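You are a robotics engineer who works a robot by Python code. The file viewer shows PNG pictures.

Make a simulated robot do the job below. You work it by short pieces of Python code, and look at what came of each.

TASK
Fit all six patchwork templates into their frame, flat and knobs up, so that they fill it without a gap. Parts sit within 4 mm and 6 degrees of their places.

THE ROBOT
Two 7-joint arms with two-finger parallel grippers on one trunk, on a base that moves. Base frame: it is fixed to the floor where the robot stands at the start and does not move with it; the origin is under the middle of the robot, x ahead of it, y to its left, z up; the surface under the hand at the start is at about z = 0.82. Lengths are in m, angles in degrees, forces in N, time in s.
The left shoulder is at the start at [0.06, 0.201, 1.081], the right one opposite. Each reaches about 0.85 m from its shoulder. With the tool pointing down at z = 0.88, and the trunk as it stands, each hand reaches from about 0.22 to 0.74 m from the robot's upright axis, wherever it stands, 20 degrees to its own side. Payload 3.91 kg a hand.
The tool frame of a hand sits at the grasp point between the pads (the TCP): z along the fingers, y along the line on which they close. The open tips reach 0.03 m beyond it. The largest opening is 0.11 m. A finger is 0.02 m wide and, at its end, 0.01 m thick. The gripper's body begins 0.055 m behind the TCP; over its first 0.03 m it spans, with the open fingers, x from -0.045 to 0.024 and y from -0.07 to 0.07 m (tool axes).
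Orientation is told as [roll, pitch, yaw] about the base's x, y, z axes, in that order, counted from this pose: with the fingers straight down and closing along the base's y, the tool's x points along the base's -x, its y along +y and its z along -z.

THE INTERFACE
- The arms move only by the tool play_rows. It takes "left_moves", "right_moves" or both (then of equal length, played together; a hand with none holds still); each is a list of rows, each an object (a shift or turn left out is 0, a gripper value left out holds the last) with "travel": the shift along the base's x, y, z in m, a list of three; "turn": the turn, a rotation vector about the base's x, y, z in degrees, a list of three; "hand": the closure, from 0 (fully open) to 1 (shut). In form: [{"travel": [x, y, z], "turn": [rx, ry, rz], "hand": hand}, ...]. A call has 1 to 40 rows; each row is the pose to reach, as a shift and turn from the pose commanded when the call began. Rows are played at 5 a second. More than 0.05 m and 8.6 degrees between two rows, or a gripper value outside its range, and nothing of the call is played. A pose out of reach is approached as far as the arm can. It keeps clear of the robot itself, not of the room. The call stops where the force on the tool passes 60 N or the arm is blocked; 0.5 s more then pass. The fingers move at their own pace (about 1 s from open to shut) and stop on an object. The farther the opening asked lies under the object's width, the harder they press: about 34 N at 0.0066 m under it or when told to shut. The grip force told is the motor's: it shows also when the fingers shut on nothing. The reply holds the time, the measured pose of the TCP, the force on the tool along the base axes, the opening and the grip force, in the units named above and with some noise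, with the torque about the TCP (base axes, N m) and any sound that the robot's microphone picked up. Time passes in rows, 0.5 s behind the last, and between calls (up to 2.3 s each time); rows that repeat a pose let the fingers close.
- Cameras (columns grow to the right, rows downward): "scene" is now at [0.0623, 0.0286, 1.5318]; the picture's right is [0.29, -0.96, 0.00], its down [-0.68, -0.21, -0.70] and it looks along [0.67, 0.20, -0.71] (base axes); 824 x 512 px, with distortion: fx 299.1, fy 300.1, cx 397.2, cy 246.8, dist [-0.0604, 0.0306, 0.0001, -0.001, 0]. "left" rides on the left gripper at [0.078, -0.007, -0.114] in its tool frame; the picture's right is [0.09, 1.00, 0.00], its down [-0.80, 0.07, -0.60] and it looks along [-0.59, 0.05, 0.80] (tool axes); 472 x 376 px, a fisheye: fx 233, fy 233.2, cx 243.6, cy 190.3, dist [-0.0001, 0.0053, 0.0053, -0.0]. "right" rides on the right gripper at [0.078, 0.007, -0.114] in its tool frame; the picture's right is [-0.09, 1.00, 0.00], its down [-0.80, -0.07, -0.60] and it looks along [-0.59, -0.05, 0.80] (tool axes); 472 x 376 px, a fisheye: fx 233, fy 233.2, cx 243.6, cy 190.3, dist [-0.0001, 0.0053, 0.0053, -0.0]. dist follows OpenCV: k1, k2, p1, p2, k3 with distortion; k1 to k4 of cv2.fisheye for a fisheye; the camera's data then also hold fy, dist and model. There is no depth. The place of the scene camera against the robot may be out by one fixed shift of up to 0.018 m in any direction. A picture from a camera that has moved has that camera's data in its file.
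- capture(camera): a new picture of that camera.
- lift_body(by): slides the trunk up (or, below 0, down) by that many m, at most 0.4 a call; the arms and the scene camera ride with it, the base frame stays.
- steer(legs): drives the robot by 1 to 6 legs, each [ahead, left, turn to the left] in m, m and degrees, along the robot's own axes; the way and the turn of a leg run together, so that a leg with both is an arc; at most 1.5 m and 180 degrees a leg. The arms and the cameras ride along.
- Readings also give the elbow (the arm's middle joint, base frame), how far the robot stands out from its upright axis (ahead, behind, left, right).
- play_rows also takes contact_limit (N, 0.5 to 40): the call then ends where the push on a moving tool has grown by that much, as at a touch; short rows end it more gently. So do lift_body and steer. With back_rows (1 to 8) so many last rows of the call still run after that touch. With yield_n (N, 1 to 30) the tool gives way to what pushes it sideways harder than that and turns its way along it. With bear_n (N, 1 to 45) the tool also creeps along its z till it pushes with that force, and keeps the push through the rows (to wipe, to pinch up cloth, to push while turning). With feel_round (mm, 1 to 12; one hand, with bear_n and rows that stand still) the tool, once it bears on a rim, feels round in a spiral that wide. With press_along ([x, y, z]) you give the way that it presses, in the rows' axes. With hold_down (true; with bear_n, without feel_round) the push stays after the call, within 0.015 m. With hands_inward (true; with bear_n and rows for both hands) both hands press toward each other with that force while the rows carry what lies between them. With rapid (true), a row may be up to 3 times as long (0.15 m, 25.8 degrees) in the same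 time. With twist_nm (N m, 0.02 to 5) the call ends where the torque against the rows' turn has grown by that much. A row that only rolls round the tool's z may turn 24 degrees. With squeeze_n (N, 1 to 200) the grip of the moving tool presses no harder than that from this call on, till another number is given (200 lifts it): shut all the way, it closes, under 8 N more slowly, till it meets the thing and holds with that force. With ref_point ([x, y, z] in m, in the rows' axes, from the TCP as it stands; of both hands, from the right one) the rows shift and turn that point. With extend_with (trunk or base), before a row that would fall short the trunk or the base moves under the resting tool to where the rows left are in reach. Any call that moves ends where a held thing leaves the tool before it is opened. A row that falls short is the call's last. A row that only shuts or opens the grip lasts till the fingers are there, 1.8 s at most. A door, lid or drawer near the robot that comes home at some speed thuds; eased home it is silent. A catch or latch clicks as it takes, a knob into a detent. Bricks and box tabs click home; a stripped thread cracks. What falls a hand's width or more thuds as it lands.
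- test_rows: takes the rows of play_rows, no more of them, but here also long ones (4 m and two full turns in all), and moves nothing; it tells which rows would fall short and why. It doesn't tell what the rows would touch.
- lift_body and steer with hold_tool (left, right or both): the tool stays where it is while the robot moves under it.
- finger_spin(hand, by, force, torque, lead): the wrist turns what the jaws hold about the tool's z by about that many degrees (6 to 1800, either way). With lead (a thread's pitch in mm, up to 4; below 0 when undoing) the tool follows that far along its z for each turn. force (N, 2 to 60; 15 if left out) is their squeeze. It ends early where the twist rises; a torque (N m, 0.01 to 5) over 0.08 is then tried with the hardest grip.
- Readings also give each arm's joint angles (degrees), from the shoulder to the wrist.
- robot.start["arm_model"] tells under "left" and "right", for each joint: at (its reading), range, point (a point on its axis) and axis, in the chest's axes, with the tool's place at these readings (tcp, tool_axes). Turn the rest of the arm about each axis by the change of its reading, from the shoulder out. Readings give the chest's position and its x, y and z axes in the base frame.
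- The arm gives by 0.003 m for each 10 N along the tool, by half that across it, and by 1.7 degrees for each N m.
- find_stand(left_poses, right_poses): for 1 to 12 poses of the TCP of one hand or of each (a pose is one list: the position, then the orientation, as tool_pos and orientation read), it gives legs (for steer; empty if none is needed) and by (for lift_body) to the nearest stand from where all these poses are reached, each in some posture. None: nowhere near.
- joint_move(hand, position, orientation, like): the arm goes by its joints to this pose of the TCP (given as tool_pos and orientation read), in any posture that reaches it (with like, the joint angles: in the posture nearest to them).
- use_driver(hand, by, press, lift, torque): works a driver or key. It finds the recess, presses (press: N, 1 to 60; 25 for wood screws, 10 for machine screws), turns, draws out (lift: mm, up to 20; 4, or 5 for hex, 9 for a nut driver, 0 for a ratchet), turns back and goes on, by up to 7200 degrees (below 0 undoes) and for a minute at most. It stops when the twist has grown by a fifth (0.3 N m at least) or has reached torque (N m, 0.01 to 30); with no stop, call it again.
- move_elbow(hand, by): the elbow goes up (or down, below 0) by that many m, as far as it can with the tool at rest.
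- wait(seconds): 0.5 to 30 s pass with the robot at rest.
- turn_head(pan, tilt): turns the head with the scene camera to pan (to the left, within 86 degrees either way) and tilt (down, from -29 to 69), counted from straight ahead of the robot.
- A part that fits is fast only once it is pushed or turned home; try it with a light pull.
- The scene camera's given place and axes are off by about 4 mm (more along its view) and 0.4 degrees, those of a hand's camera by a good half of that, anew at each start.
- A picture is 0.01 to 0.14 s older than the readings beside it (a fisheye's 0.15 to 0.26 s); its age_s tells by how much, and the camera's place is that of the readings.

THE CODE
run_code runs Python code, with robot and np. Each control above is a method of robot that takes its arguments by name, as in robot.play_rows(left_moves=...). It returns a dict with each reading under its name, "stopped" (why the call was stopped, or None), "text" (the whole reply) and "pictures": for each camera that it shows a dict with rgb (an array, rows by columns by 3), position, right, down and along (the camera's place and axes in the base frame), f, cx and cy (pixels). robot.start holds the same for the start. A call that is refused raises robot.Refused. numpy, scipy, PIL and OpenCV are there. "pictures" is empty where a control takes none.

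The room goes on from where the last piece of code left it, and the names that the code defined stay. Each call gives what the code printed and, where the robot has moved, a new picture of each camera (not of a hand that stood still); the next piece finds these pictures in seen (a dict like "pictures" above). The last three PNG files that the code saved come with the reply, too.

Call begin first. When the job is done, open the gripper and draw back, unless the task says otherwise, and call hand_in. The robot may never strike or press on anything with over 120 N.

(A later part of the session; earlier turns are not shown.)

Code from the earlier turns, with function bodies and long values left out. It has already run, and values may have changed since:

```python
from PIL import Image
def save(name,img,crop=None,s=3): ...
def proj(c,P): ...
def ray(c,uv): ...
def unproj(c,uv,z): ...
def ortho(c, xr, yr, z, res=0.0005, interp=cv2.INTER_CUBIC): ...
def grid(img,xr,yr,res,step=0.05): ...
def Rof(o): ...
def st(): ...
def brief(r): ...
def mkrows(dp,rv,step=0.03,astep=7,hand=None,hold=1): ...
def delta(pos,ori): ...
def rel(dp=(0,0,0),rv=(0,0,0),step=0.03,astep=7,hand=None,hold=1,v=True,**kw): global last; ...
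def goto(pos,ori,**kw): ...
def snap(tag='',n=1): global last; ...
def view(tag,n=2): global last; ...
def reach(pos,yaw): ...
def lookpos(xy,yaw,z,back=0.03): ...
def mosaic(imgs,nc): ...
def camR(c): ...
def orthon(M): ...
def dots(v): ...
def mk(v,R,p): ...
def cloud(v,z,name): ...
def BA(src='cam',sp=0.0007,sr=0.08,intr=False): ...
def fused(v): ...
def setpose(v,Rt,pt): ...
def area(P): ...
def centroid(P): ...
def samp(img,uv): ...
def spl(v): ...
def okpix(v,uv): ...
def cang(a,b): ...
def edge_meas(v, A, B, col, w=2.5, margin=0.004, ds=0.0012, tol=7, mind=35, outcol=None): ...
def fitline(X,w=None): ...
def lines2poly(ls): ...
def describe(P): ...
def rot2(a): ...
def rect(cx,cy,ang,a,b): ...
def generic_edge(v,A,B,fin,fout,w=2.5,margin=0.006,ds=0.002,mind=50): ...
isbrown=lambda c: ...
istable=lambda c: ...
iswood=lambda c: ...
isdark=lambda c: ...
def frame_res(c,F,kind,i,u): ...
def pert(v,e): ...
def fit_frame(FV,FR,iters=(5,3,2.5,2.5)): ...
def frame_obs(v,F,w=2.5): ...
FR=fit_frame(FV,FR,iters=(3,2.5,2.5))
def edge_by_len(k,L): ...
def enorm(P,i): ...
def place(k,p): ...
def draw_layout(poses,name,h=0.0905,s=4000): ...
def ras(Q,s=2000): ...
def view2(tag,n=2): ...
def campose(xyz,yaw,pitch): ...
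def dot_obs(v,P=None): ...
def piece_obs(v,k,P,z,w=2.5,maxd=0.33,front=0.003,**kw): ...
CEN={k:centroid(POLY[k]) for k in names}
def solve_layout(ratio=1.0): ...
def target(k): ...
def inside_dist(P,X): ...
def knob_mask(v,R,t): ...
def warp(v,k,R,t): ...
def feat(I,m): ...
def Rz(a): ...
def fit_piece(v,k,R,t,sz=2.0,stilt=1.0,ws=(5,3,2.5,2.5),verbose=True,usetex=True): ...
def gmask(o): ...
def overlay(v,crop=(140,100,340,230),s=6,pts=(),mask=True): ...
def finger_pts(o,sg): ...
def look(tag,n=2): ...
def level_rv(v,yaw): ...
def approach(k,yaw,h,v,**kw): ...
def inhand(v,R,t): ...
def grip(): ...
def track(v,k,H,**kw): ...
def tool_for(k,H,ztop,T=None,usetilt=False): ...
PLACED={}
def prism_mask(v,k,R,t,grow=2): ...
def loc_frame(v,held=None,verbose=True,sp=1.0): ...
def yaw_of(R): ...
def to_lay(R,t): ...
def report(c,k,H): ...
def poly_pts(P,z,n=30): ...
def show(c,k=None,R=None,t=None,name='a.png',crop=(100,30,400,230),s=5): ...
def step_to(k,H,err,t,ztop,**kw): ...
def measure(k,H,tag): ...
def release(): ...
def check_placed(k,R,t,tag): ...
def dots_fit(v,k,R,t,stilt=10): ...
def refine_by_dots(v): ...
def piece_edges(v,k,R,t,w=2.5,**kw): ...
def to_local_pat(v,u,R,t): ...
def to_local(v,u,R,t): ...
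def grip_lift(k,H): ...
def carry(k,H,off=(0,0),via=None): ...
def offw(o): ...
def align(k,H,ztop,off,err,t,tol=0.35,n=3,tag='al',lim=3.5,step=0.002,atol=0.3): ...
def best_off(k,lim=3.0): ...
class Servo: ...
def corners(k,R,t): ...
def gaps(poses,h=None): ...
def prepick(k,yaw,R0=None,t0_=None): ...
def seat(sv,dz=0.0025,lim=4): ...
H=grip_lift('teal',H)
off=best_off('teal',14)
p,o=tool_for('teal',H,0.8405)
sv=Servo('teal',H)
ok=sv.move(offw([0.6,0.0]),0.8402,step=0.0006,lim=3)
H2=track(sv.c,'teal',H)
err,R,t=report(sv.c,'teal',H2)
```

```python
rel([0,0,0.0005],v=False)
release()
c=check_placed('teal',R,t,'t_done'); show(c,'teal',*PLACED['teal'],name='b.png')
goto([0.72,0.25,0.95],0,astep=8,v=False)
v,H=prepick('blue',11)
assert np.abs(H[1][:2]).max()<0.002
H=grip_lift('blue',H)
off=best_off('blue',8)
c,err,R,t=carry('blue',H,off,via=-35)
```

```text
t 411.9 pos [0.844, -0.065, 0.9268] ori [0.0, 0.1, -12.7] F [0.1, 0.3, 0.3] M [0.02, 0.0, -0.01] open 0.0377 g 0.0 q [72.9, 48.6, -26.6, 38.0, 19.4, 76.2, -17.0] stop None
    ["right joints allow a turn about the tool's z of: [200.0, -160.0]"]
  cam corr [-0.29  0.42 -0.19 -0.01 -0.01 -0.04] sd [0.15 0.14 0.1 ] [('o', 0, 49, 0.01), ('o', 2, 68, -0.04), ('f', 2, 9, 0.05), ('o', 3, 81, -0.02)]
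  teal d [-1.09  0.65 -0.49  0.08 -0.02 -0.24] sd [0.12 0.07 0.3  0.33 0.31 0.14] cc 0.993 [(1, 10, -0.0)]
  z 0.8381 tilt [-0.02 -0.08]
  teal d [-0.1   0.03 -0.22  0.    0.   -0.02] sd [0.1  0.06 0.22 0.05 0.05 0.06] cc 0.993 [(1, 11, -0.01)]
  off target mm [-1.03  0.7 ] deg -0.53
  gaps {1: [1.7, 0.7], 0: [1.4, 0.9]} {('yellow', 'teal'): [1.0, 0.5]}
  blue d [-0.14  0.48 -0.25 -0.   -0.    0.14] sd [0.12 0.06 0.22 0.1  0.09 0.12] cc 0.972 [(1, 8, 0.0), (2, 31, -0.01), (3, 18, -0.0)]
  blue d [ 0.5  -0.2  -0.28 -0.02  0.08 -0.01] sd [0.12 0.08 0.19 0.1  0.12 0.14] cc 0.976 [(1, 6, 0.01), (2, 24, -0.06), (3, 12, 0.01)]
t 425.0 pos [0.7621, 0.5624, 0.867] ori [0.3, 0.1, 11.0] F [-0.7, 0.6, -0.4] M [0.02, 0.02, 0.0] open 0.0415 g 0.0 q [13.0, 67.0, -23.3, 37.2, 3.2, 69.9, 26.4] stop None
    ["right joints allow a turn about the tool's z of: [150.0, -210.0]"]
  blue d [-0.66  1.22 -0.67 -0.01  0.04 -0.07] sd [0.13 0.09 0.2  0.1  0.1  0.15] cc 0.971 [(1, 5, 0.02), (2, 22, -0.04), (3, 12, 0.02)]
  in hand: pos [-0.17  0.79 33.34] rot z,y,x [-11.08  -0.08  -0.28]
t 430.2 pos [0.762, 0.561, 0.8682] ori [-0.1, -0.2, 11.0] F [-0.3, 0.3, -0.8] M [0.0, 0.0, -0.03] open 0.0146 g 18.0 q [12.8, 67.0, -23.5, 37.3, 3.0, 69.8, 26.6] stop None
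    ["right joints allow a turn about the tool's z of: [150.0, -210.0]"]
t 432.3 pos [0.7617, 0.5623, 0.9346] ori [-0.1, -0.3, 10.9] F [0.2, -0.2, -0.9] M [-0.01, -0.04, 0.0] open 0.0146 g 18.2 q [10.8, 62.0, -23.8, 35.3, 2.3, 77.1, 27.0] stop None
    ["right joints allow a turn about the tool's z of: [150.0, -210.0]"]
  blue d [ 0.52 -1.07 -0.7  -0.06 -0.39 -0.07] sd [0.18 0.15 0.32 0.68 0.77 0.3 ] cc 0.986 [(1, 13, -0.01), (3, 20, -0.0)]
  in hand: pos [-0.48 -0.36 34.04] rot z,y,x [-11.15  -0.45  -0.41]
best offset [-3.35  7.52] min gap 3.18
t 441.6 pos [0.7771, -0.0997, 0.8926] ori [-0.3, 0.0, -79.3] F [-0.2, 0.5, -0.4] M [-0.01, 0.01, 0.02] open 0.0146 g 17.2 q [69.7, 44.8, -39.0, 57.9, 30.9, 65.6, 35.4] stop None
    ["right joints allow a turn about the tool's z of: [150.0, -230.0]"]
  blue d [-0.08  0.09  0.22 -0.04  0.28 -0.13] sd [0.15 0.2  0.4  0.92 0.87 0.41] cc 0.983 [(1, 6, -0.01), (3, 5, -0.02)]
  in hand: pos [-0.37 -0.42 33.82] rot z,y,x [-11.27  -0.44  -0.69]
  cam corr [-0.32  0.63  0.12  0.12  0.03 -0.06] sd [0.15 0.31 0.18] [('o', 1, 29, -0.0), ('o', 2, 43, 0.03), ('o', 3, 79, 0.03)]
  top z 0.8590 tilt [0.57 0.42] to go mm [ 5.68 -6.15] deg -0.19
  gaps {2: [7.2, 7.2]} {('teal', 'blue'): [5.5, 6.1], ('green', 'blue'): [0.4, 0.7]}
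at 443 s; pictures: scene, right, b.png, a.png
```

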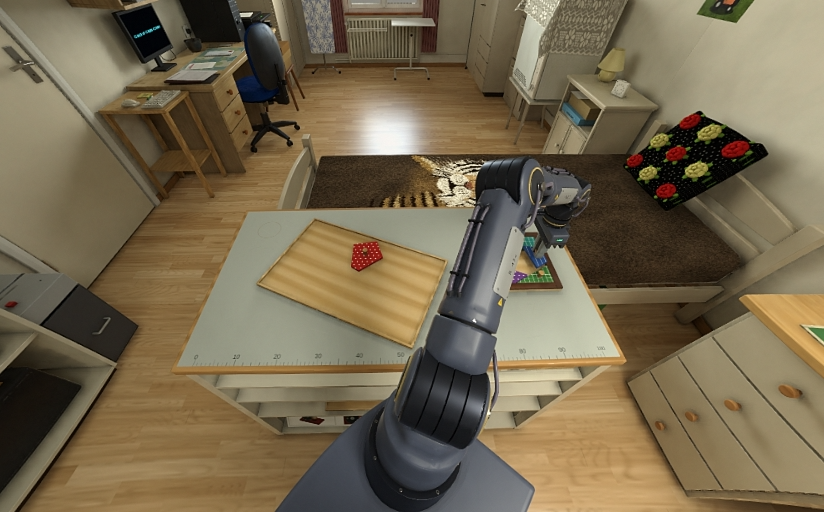

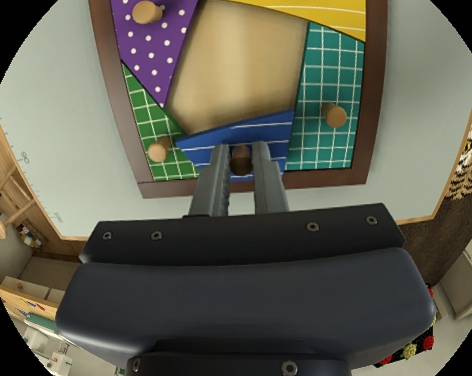

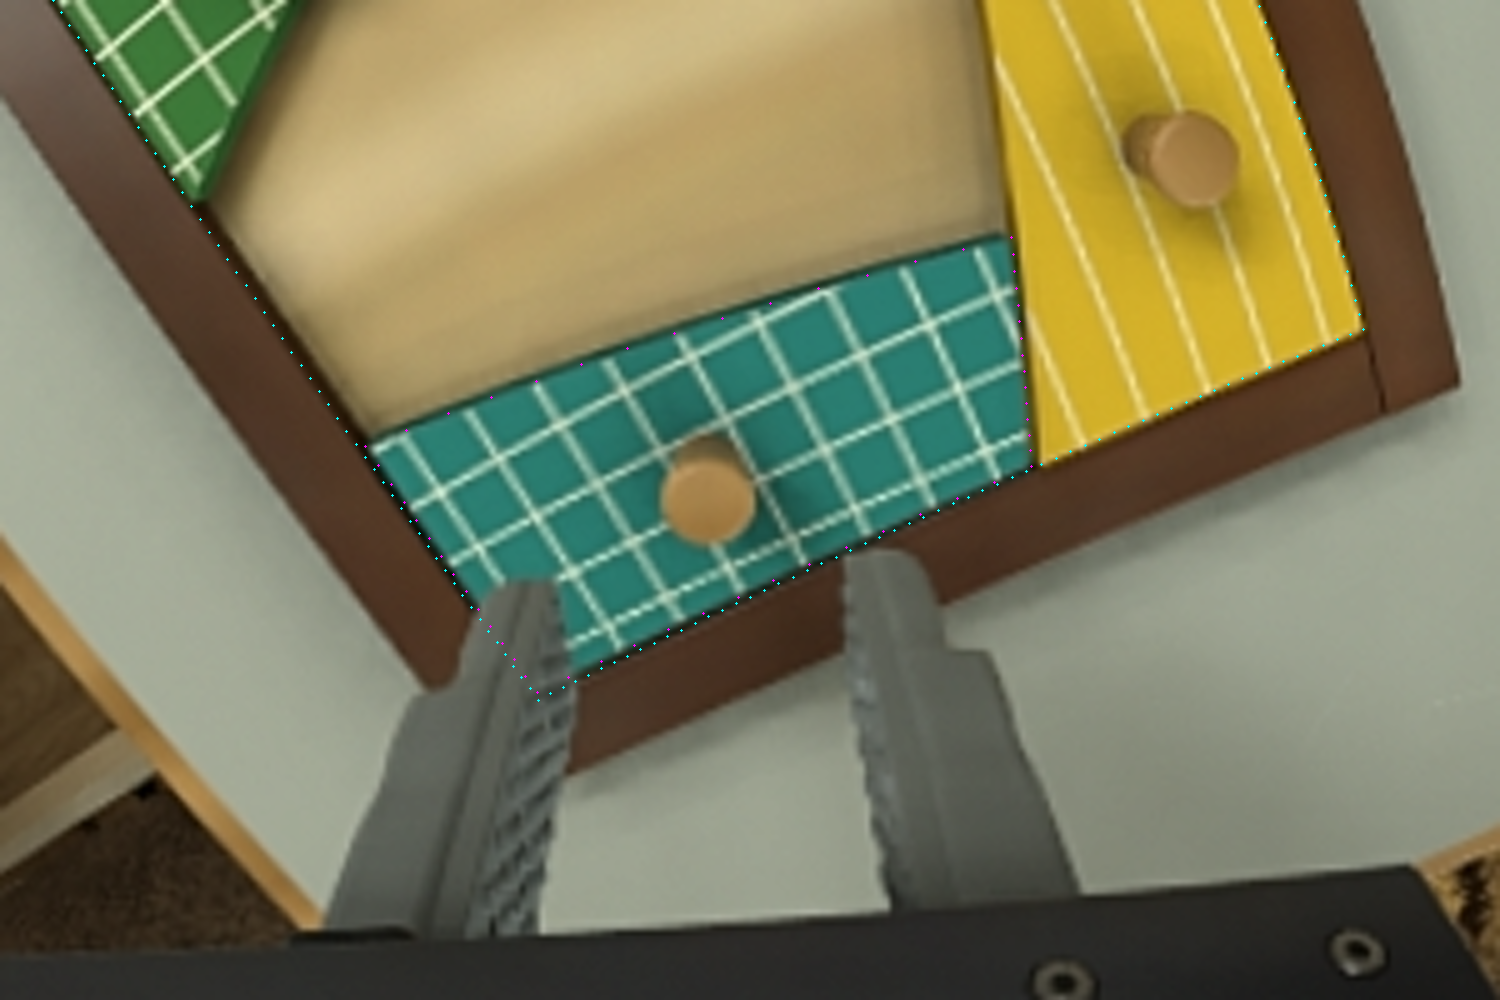

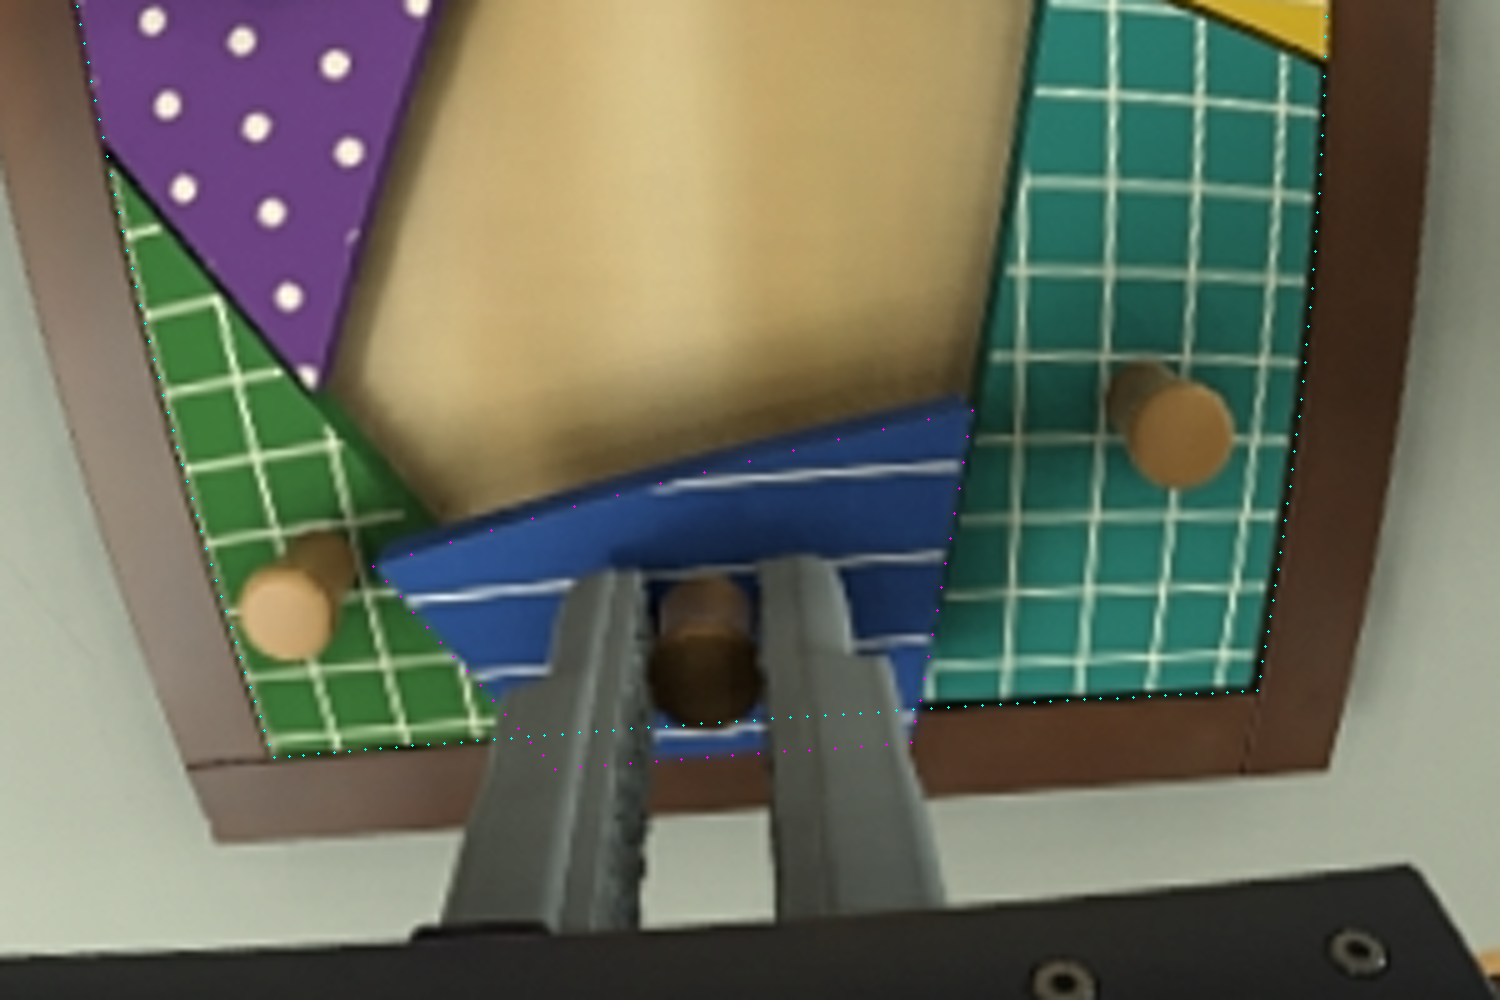

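```python
sv=Servo('blue',H); sv.obs()
ok=sv.move(off,0.856,step=0.002)
if ok: ok=sv.move(off,0.850,step=0.003)
print(ok)
if ok and np.abs(sv.pos[:2]-off*1000).max()<1.5: ok=sv.move(off,0.8406,step=0.002)
H2=track(sv.c,'blue',H); err,R,t=report(sv.c,'blue',H2); corners('blue',R,t); show(sv.c,'blue',R,t)
```

```text
top z 0.8590 tilt [0.59 0.4 ] to go mm [ 5.63 -6.09] deg -0.20
  gaps {2: [7.1, 7.1]} {('teal', 'blue'): [5.4, 6.0], ('green', 'blue'): [0.4, 0.7]}
   pos [-5.63e+00  6.09e+00  8.59e+02  2.00e-01] F [-0.2  0.9  0.5] aim [-5.63e+00  6.09e+00  8.59e+02  2.00e-01]
  top z 0.8562 tilt [0.72 0.38] to go mm [ 3.39 -8.16] deg 0.32
  gaps {2: [9.0, 8.5]} {('teal', 'blue'): [3.3, 3.4], ('green', 'blue'): [3.7, 3.6]}
   pos [-3.390e+00  8.160e+00  8.562e+02 -3.200e-01] F [ 0.4 -0.7  0.1] aim [-3.370e+00  7.840e+00  8.561e+02 -1.600e-01]
  top z 0.8501 tilt [0.71 0.4 ] to go mm [ 3.06 -7.8 ] deg 0.31
  gaps {2: [8.6, 8.1]} {('teal', 'blue'): [3.0, 3.1], ('green', 'blue'): [3.8, 3.7]}
   pos [-3.0600e+00  7.8000e+00  8.5013e+02 -3.1000e-01] F [-0.1 -0.6  0.5] aim [-3.2600e+00  7.6100e+00  8.5004e+02 -1.0000e-01]
True
  top z 0.8408 tilt [0.78 0.39] to go mm [ 3.79 -6.97] deg -0.21
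  gaps {2: [7.7, 7.7]} {('teal', 'blue'): [3.6, 4.2], ('green', 'blue'): [2.4, 2.6]}
   pos [-3.7900e+00  6.9700e+00  8.4076e+02  2.1000e-01] F [ 0.3 -0.1  0. ] aim [-3.4600e+00  7.3800e+00  8.4064e+02  5.0000e-02]
  blue d [-0.04  0.09  0.2   0.07  0.11 -0.03] sd [0.36 0.52 1.3  0.94 0.72 0.35] cc 0.982 [(3, 20, -0.0)]
  in hand: pos [-0.38 -0.38 33.84] rot z,y,x [-11.17  -0.36  -0.51]
  top z 0.8410 tilt [0.89 0.32] to go mm [ 3.83 -7.06] deg -0.18
  gaps {2: [7.8, 7.8]} {('teal', 'blue'): [3.6, 4.2], ('green', 'blue'): [2.4, 2.7]}
    [[33.2, -29.9, 839.6], [-51.4, -45.0, 841.0], [-30.5, -82.3, 840.8], [24.8, -82.3, 839.9]]
    [[33.1, -29.9, 832.3], [-51.5, -45.0, 833.7], [-30.6, -82.3, 833.4], [24.7, -82.4, 832.5]]
at 450 s; pictures: scene, right, a.png
```

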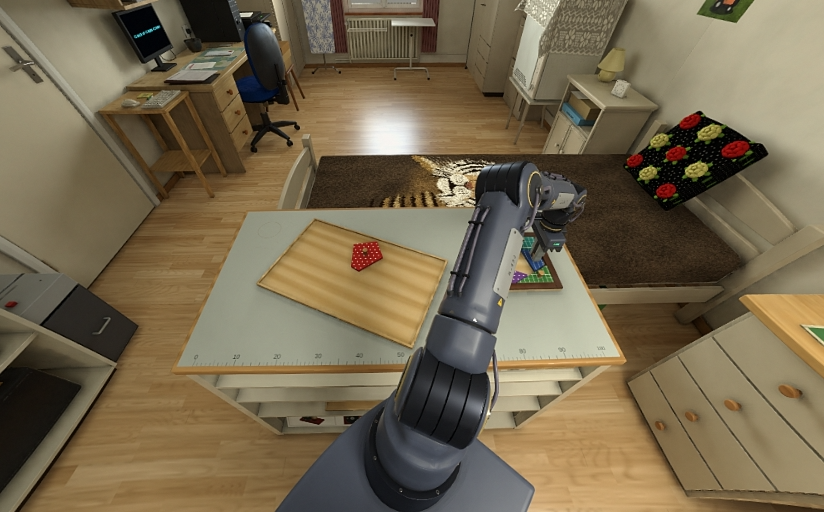

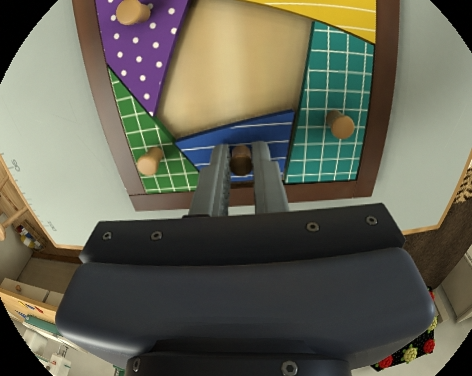

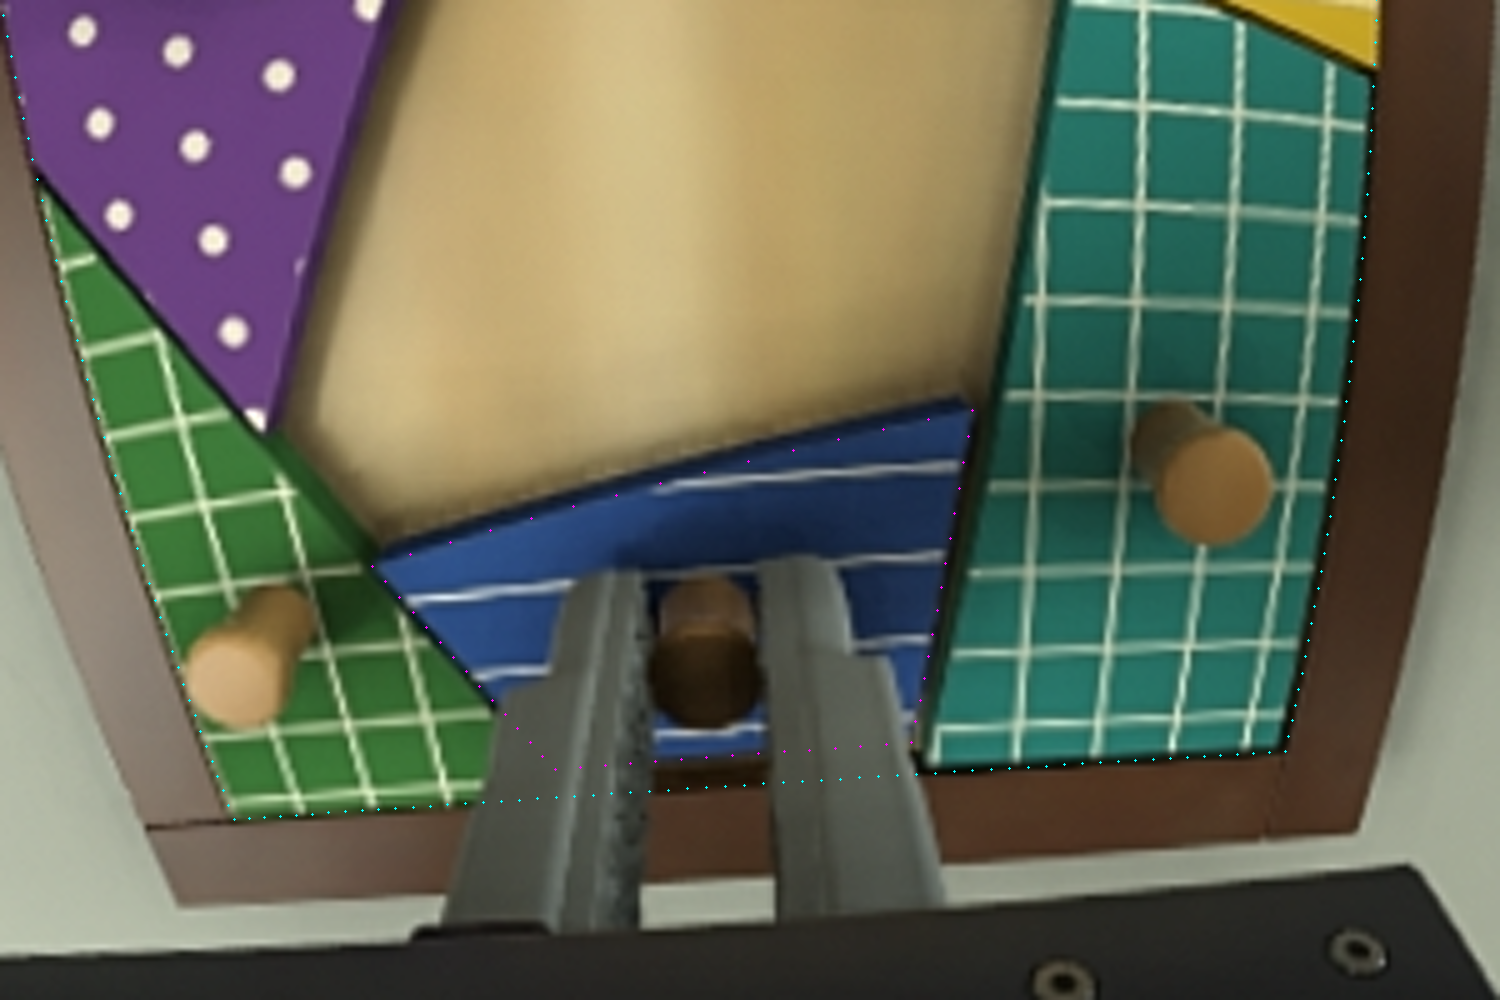

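```python
def refit_placed(c,ks,held=None,update=True):
    c=dict(c); m=c['mask'].copy()
    if held: m|=prism_mask(c,held[0],c['Rt']@held[1][0],c['pt']+c['Rt']@held[1][1])
    base=m; out={}
    for k in ks:
        m=base.copy()
        for j in PLACED:
            if j!=k: m|=knob_mask(c,*PLACED[j])
        c['mask']=m
        R,t=PLACED[k]; R,t=fit_piece(c,k,Rz(yaw_of(R)),np.r_[t[:2],0.8387],sz=0.2,stilt=0.05)
        print('   ',k,'moved',((t-PLACED[k][1])*1000).round(2),'%.2f'%((yaw_of(R)-yaw_of(PLACED[k][0])+180)%360-180),{a[1]:b.round(1).tolist() for a,b in gaps({k:to_lay(R,t)})[0].items()})
        out[k]=(R,t)
    if update: PLACED.update(out)
    return out
refit_placed(sv.c,['teal','green'],('blue',H))
rel(np.r_[offw([2.5,-0.5]),0],step=0.001,contact_limit=2.5,v=False)
rel(np.r_[offw([3.2,-1.5]),0],step=0.0003,contact_limit=2.5,v=False); sv.obs(keep=False)
refit_placed(sv.c,['teal'],('blue',H)); show(sv.c,'blue',sv.R,sv.t)
```

```text
teal d [-0.05 -0.16 -0.16  0.02 -0.02 -0.02] sd [0.09 0.06 0.16 0.05 0.05 0.07] cc 0.986 [(1, 35, 0.08)]
    teal moved [-0.05 -0.16  0.16] -0.02 {1: [1.8, 0.7], 0: [1.3, 0.8]}
  green d [ 0.06 -0.25 -0.08  0.    0.   -0.03] sd [0.12 0.13 0.2  0.05 0.05 0.19] cc 0.989 []
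    green moved [ 0.06 -0.25  0.05] -0.03 {2: [0.9, 1.0], 0: [0.1, 0.1]}
  top z 0.8411 tilt [0.87 0.4 ] to go mm [-1.88 -6.92] deg -0.17
  gaps {2: [6.6, 6.6]} {('teal', 'blue'): [-2.2, -1.6], ('green', 'blue'): [6.9, 7.1]}
   pos [1.8800e+00 6.9200e+00 8.4108e+02 1.7000e-01] F [-1.1 -0.1 -0.2] aim [-3.4600e+00  7.3800e+00  8.4064e+02  5.0000e-02]
  teal d [ 1.35  0.09 -0.15  0.02 -0.01  0.76] sd [0.08 0.06 0.16 0.05 0.05 0.07] cc 0.985 [(1, 57, 0.08)]
    teal moved [1.35 0.09 0.01] 0.76 {1: [-0.2, 0.1], 0: [0.7, 1.0]}
at 455 s; pictures: scene, right, a.png
```

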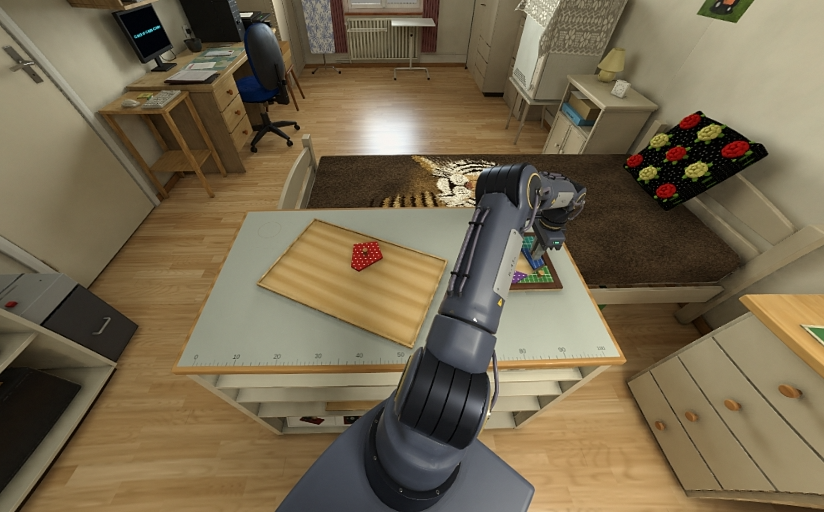

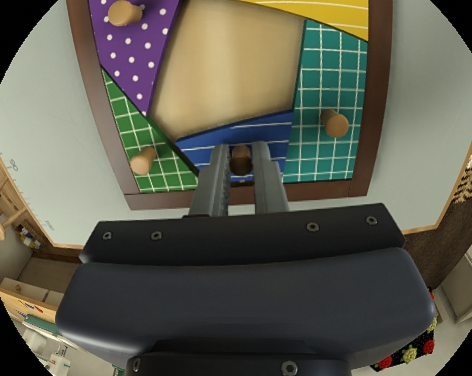

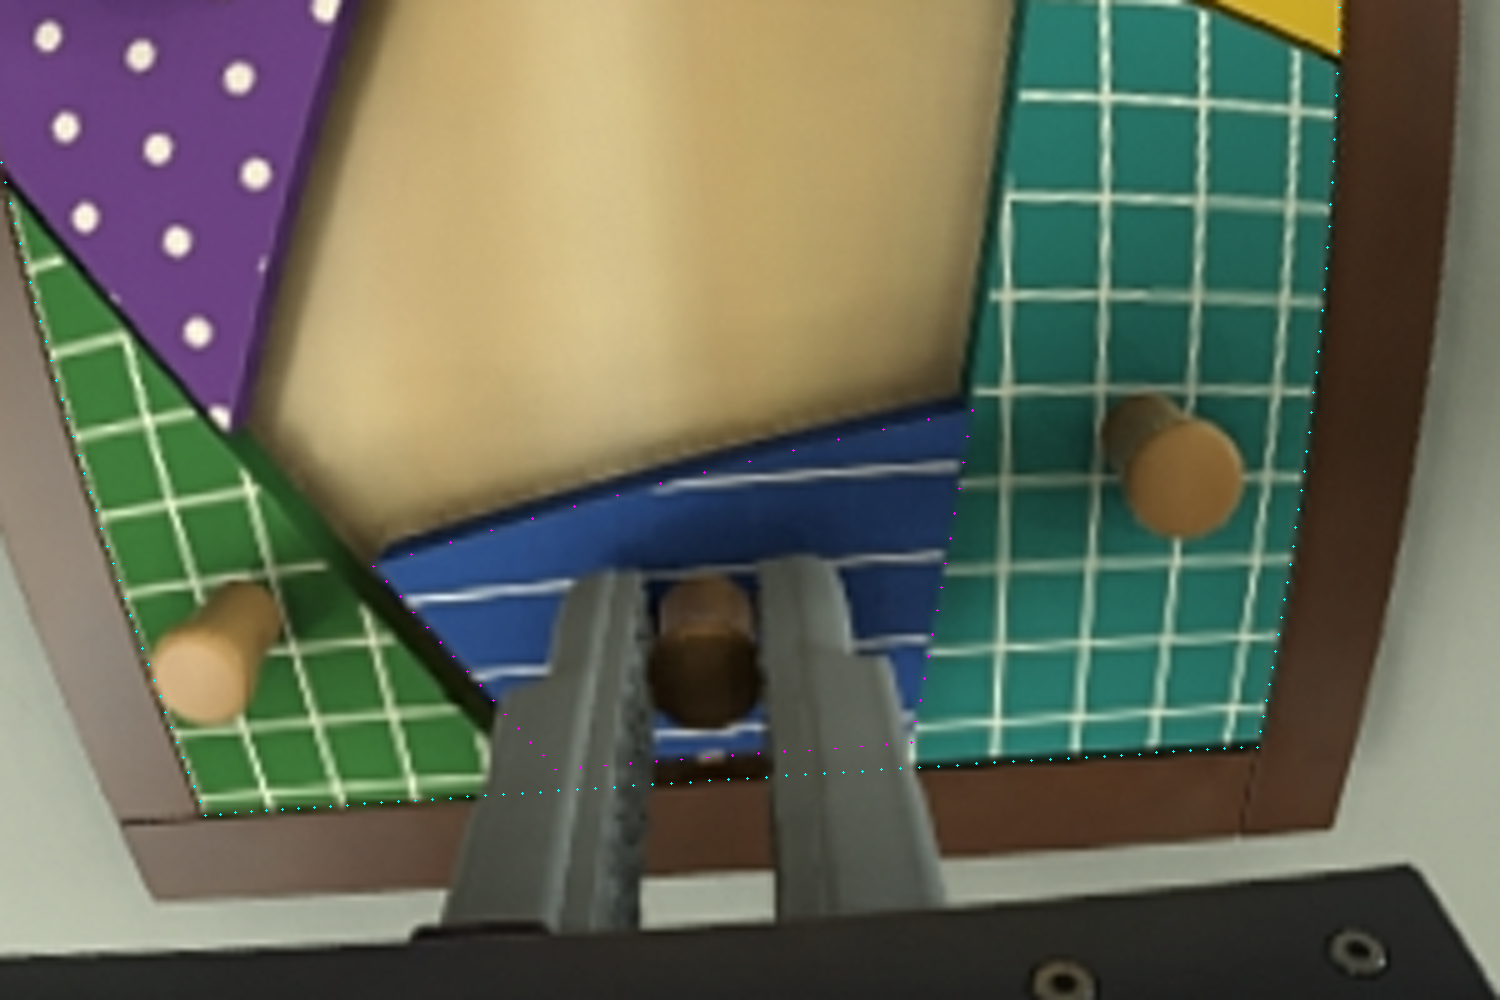

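```python
sv.d=[sv.pos-sv.cmd]
ok=sv.move(offw([0,2.5]),0.8406,step=0.001)
if ok: ok=sv.move(offw([0,-0.4]),0.8403,step=0.0006,lim=3)
seat(sv,0.003)
H2=track(sv.c,'blue',H); err,R,t=report(sv.c,'blue',H2); corners('blue',R,t); show(sv.c,'blue',R,t)
```

```text
top z 0.8409 tilt [0.78 0.42] to go mm [-0.75 -2.01] deg -0.18
  gaps {2: [2.0, 2.0]} {('teal', 'blue'): [1.1, 1.0], ('green', 'blue'): [2.9, 3.2]}
   pos [7.500e-01 2.010e+00 8.409e+02 1.800e-01] F [0.8 0.  0.1] aim [1.5000e-01 2.2400e+00 8.4075e+02 9.0000e-02]
  top z 0.8405 tilt [0.81 0.46] to go mm [-0.2  0.3] deg 0.31
  gaps {2: [0.0, -0.5]} {('teal', 'blue'): [1.9, 1.3], ('green', 'blue'): [1.3, 1.2]}
   pos [ 2.0000e-01 -3.0000e-01  8.4054e+02 -3.1000e-01] F [-0.3 -0.5  0.3] aim [ 1.1000e-01 -3.6000e-01  8.4038e+02 -1.0000e-01]
  top z 0.8379 tilt [0.72 0.39] to go mm [0.18 0.82] deg 0.26
  gaps {2: [-0.4, -0.9]} {('teal', 'blue'): [2.3, 1.8], ('green', 'blue'): [0.6, 0.6]}
   pos [-1.800e-01 -8.200e-01  8.379e+02 -2.600e-01] F [-0.2  0.4  2.5] aim [ 1.1000e-01 -3.6000e-01  8.4038e+02 -1.0000e-01]
  blue d [ 0.1   0.05  0.22 -0.02 -0.09 -0.06] sd [0.36 0.53 1.3  0.94 0.75 0.37] cc 0.984 [(3, 15, -0.01)]
  in hand: pos [-0.45 -0.25 33.82] rot z,y,x [-11.21  -0.49  -0.33]
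  top z 0.8381 tilt [0.63 0.41] to go mm [0.08 0.78] deg 0.32
  gaps {2: [-0.4, -0.9]} {('teal', 'blue'): [2.2, 1.6], ('green', 'blue'): [0.8, 0.7]}
    [[35.8, -38.6, 836.9], [-49.0, -53.0, 838.0], [-28.4, -90.5, 837.9], [26.9, -91.0, 837.2]]
    [[35.7, -38.6, 829.5], [-49.0, -53.0, 830.6], [-28.5, -90.5, 830.6], [26.8, -91.0, 829.9]]
at 463 s; pictures: scene, right, a.png
```

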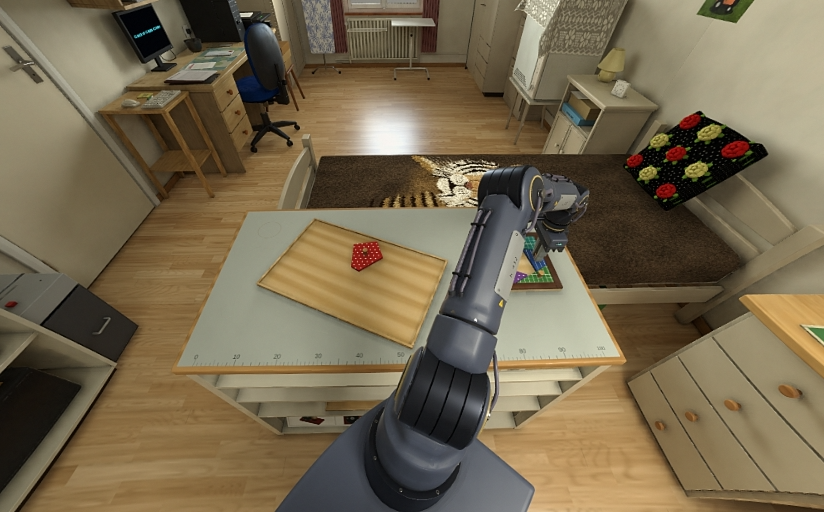

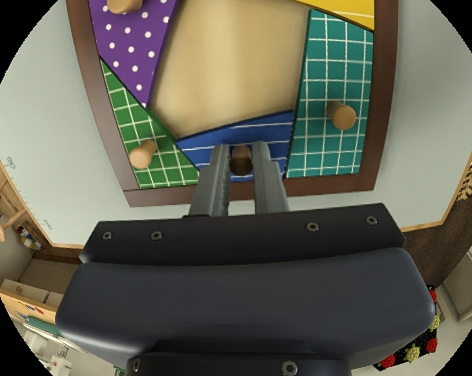

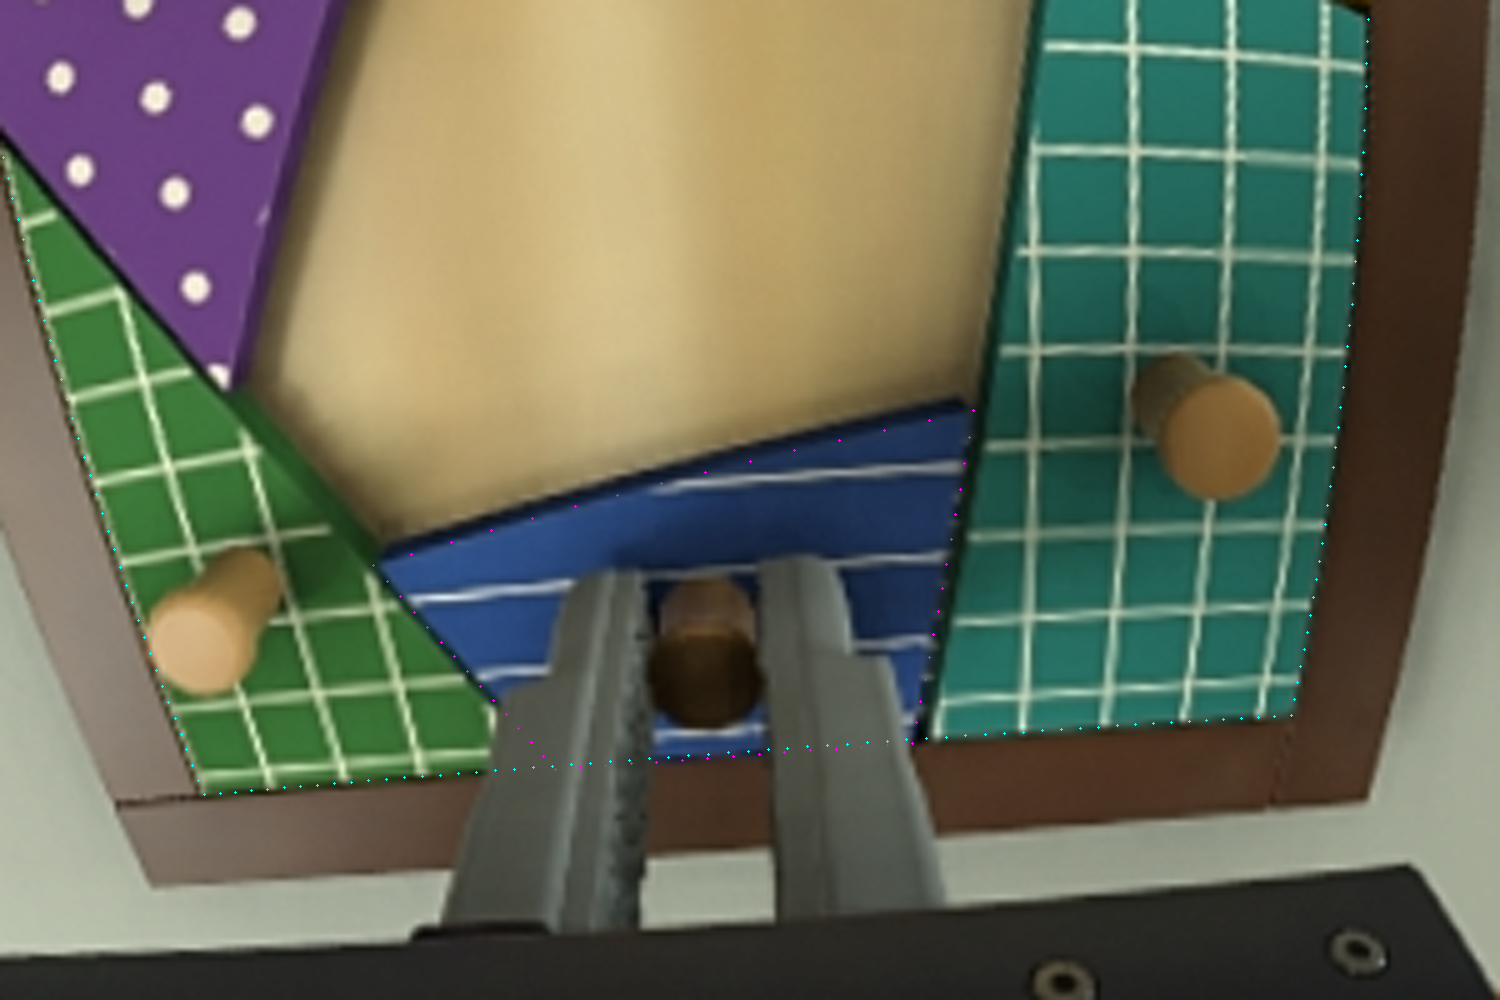

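```python
release()
c=check_placed('blue',R,t,'b_done')
p,o=campose([FR['cx'],FR['cy'],0.838+0.225],-80,14); print(p,reach(p,o))
goto(p,o,hand=0.0,step=0.02,hold=5)
v=look('hole1'); c=loc_frame(v)
P1=refit_placed(c,list(PLACED))
best_off('red')
xr=(0.64,0.91);yr=(-0.175,0.095)
Image.fromarray(ortho(c,xr,yr,0.8382,0.00025)).save('a.png')
```

```text
t 467.9 pos [0.7844, -0.1059, 0.9262] ori [0.1, 0.2, -79.7] F [0.2, -0.2, 0.2] M [0.03, -0.02, 0.01] open 0.0375 g 0.0 q [70.7, 43.2, -39.2, 54.0, 29.9, 70.3, 37.0] stop None
    ["right joints allow a turn about the tool's z of: [140.0, -230.0]"]
  cam corr [ 0.58  0.35 -0.44  0.06  0.02 -0.17] sd [0.17 0.25 0.15] [('o', 1, 32, 0.0), ('o', 2, 42, -0.0), ('o', 3, 65, 0.03)]
  blue d [-0.55  0.2  -0.02 -0.01  0.01  0.24] sd [0.43 0.27 0.68 0.4  0.48 0.23] cc 0.961 [(2, 26, -0.0)]
  z 0.8386 tilt [0.01 0.01]
  blue d [-0.1  -0.01 -0.    0.    0.    0.  ] sd [0.43 0.11 0.19 0.05 0.05 0.13] cc 0.961 [(2, 26, -0.01)]
  off target mm [-0.72 -0.59] deg -0.08
  gaps {2: [-0.2, -0.5]} {('teal', 'blue'): [2.7, 2.4], ('green', 'blue'): [0.3, 0.3]}
[ 0.77271372 -0.08710166  0.93406217] every row is in reach
t 470.4 pos [0.7721, -0.0874, 0.9339] ori [-0.2, 13.7, -79.9] F [0.2, 0.0, -0.5] M [0.0, -0.04, -0.01] open 0.1095 g 0.0 q [77.1, 44.1, -33.8, 49.1, 35.2, 83.5, 34.9] stop None
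    ["right joints allow a turn about the tool's z of: [140.0, -220.0]"]
  cam corr [-0.66  0.67  0.48  0.01  0.01 -0.06] sd [0.17 0.15 0.1 ] [('o', 0, 14, -0.04), ('o', 1, 55, 0.01), ('o', 2, 34, -0.01), ('o', 3, 59, -0.02)]
  green d [-0.15  0.27 -0.   -0.    0.    0.01] sd [0.09 0.1  0.19 0.05 0.05 0.18] cc 0.963 []
    green moved [-0.15  0.27  0.08] 0.01 {2: [0.8, 0.9], 0: [0.4, 0.4]}
  purple d [-0.29  0.04 -0.26 -0.01  0.    0.03] sd [0.1  0.08 0.26 0.05 0.05 0.1 ] cc 0.995 [(3, 39, -0.1)]
    purple moved [-0.29  0.04 -0.28] 0.03 {3: [0.3, -0.3], 0: [0.3, -0.1]}
  yellow d [ 0.33  0.59 -0.14 -0.01  0.    0.08] sd [0.09 0.09 0.23 0.05 0.05 0.06] cc 0.978 [(2, 45, -0.0), (3, 70, -0.03)]
    yellow moved [ 0.33  0.59 -1.09] 0.08 {2: [-0.4, -0.3], 3: [-0.3, -0.1]}
  teal d [ 0.09 -0.75 -0.22  0.01 -0.01  0.19] sd [0.09 0.06 0.2  0.05 0.05 0.08] cc 0.974 [(0, 20, 0.0), (1, 30, 0.02)]
    teal moved [ 0.09 -0.75 -0.07] 0.19 {1: [-0.4, 0.3], 0: [-0.2, 0.3]}
  blue d [ 0.26  0.26  0.02 -0.   -0.    0.11] sd [0.37 0.09 0.19 0.05 0.05 0.12] cc 0.921 [(2, 24, 0.04)]
    blue moved [0.26 0.26 0.12] 0.11 {2: [-0.0, -0.2]}
best offset [-0.04  0.01] min gap 1.35
at 471 s; pictures: scene, right, a.png
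```

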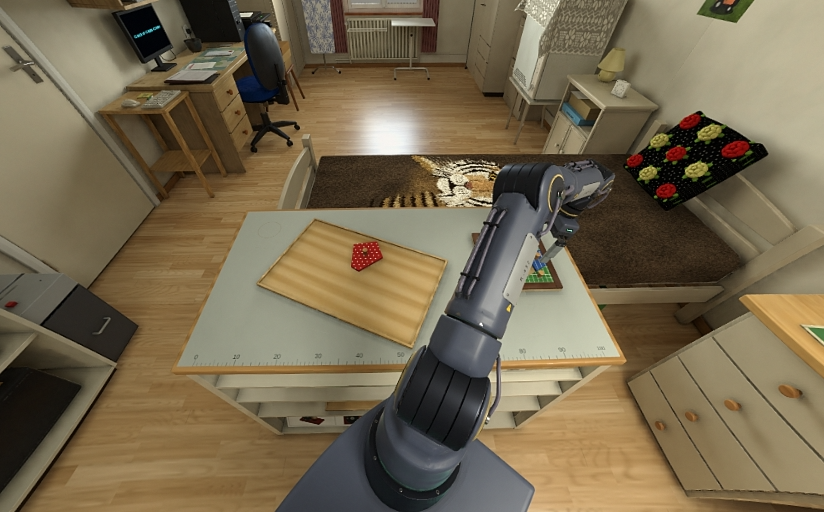

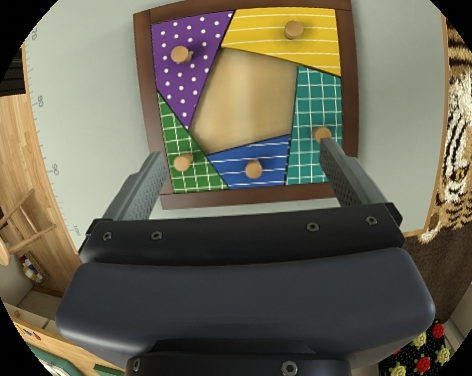

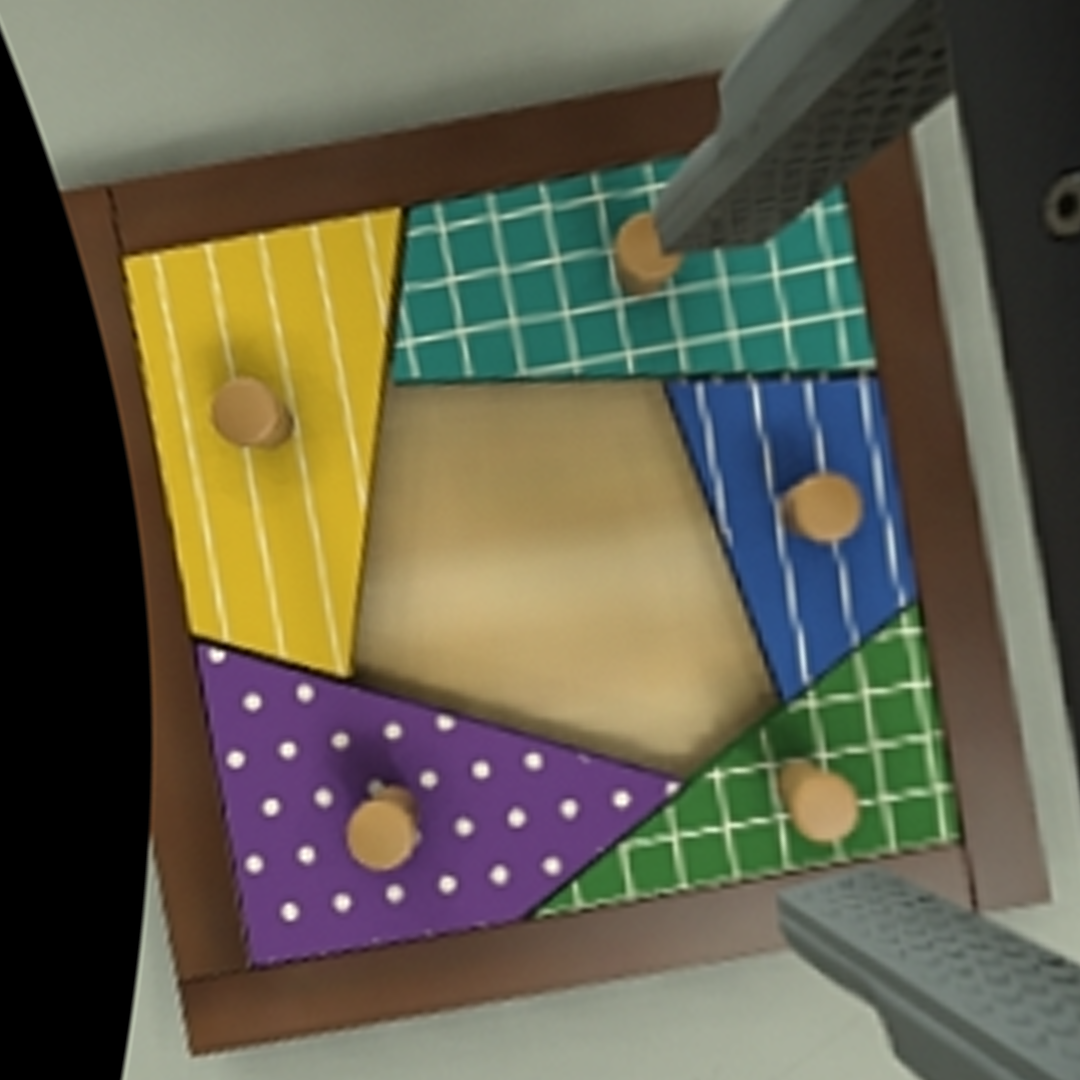

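```python
goto([0.74,0.10,0.96],-45,astep=8,hand=0.62,v=False)
v,H=prepick('red',-9)
assert np.abs(H[1][:2]).max()<0.002
H=grip_lift('red',H)
p,o=tool_for('red',H,0.838+0.06); goto(p,o,step=0.025,astep=6,v=False)
p,o=tool_for('red',H,0.838+0.035); goto(p,o,step=0.01)
v=look('red_over'); H2=track(v,'red',H)
c=loc_frame(v,('red',H)); err,R,t=report(c,'red',H); show(c,'red',R,t)
```

```text
red d [-0.1   0.2  -0.24 -0.02  0.07 -0.07] sd [0.06 0.03 0.13 0.09 0.1  0.05] cc 0.996 [(1, 56, -0.0), (2, 15, 0.01), (3, 31, -0.02), (4, 47, 0.02)]
  red d [-0.27  1.32 -0.46 -0.04  0.01 -0.06] sd [0.06 0.03 0.12 0.1  0.09 0.06] cc 0.997 [(1, 56, -0.0), (2, 10, 0.02), (3, 25, -0.02), (4, 40, 0.0)]
t 482.6 pos [0.721, 0.4092, 0.8696] ori [0.1, 0.2, -8.7] F [-0.4, 0.8, 0.7] M [-0.01, 0.02, 0.0] open 0.0417 g 0.0 q [14.1, 44.9, -26.3, 80.0, 2.0, 47.5, 35.1] stop None
    ["right joints allow a turn about the tool's z of: [170.0, -240.0]"]
  red d [-0.44  0.41  0.15 -0.01  0.02 -0.07] sd [0.06 0.04 0.12 0.1  0.09 0.07] cc 0.995 [(1, 55, 0.02), (3, 12, -0.0), (4, 35, -0.02)]
  in hand: pos [-0.37  0.47 33.83] rot z,y,x [ 8.65 -0.24 -0.12]
t 487.8 pos [0.7206, 0.4092, 0.8687] ori [-0.3, 0.0, -8.9] F [-0.3, 0.0, 0.3] M [-0.02, 0.02, -0.03] open 0.0144 g 19.9 q [13.8, 45.0, -26.7, 80.0, 1.8, 47.5, 35.7] stop None
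    ["right joints allow a turn about the tool's z of: [170.0, -240.0]"]
t 490.1 pos [0.7221, 0.4107, 0.9361] ori [-0.3, 0.0, -8.9] F [1.0, 0.1, -0.6] M [-0.06, 0.02, 0.02] open 0.0144 g 20.2 q [10.1, 38.3, -28.3, 78.6, -0.1, 55.9, 37.0] stop None
    ["right joints allow a turn about the tool's z of: [170.0, -240.0]"]
  red d [ 0.57 -0.66  0.63  0.46  0.05  0.17] sd [0.06 0.04 0.13 0.12 0.23 0.07] cc 0.996 [(1, 60, 0.02), (2, 9, 0.01), (3, 5, 0.0), (4, 55, -0.01)]
  in hand: pos [-1.04 -0.1  33.21] rot z,y,x [ 8.82 -0.12  0.33]
t 496.7 pos [0.7666, -0.0451, 0.9068] ori [0.2, -0.1, 55.4] F [0.5, -0.3, -1.4] M [0.02, -0.01, 0.01] open 0.0144 g 19.7 q [75.7, 34.0, -13.1, 69.4, 7.0, 57.5, -84.1] stop None
    ["right joints allow a turn about the tool's z of: [280.0, -100.0]"]
  red d [-0.12 -0.32  0.55 -0.57  0.31  0.05] sd [0.05 0.06 0.13 0.19 0.19 0.07] cc 0.990 [(1, 55, 0.06), (2, 10, 0.02), (3, 5, 0.04), (4, 48, -0.03)]
  in hand: pos [-0.71 -0.18 32.66] rot z,y,x [8.86 0.53 0.26]
  cam corr [ 0.03  0.1   0.3   0.03  0.01 -0.08] sd [0.1  0.12 0.05] [('o', 0, 48, -0.02), ('o', 1, 75, 0.01), ('o', 2, 82, -0.01), ('o', 3, 47, 0.0)]
  top z 0.8731 tilt [ 0.29 -0.5 ] to go mm [ 0.69 -0.43] deg 0.06
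  gaps {} {('teal', 'red'): [2.7, 1.9], ('yellow', 'red'): [1.8, 1.7], ('purple', 'red'): [0.6, 1.0], ('green', 'red'): [1.1, 1.1], ('red', 'blue'): [2.0, 2.2]}
at 498 s; pictures: scene, right, a.png
```

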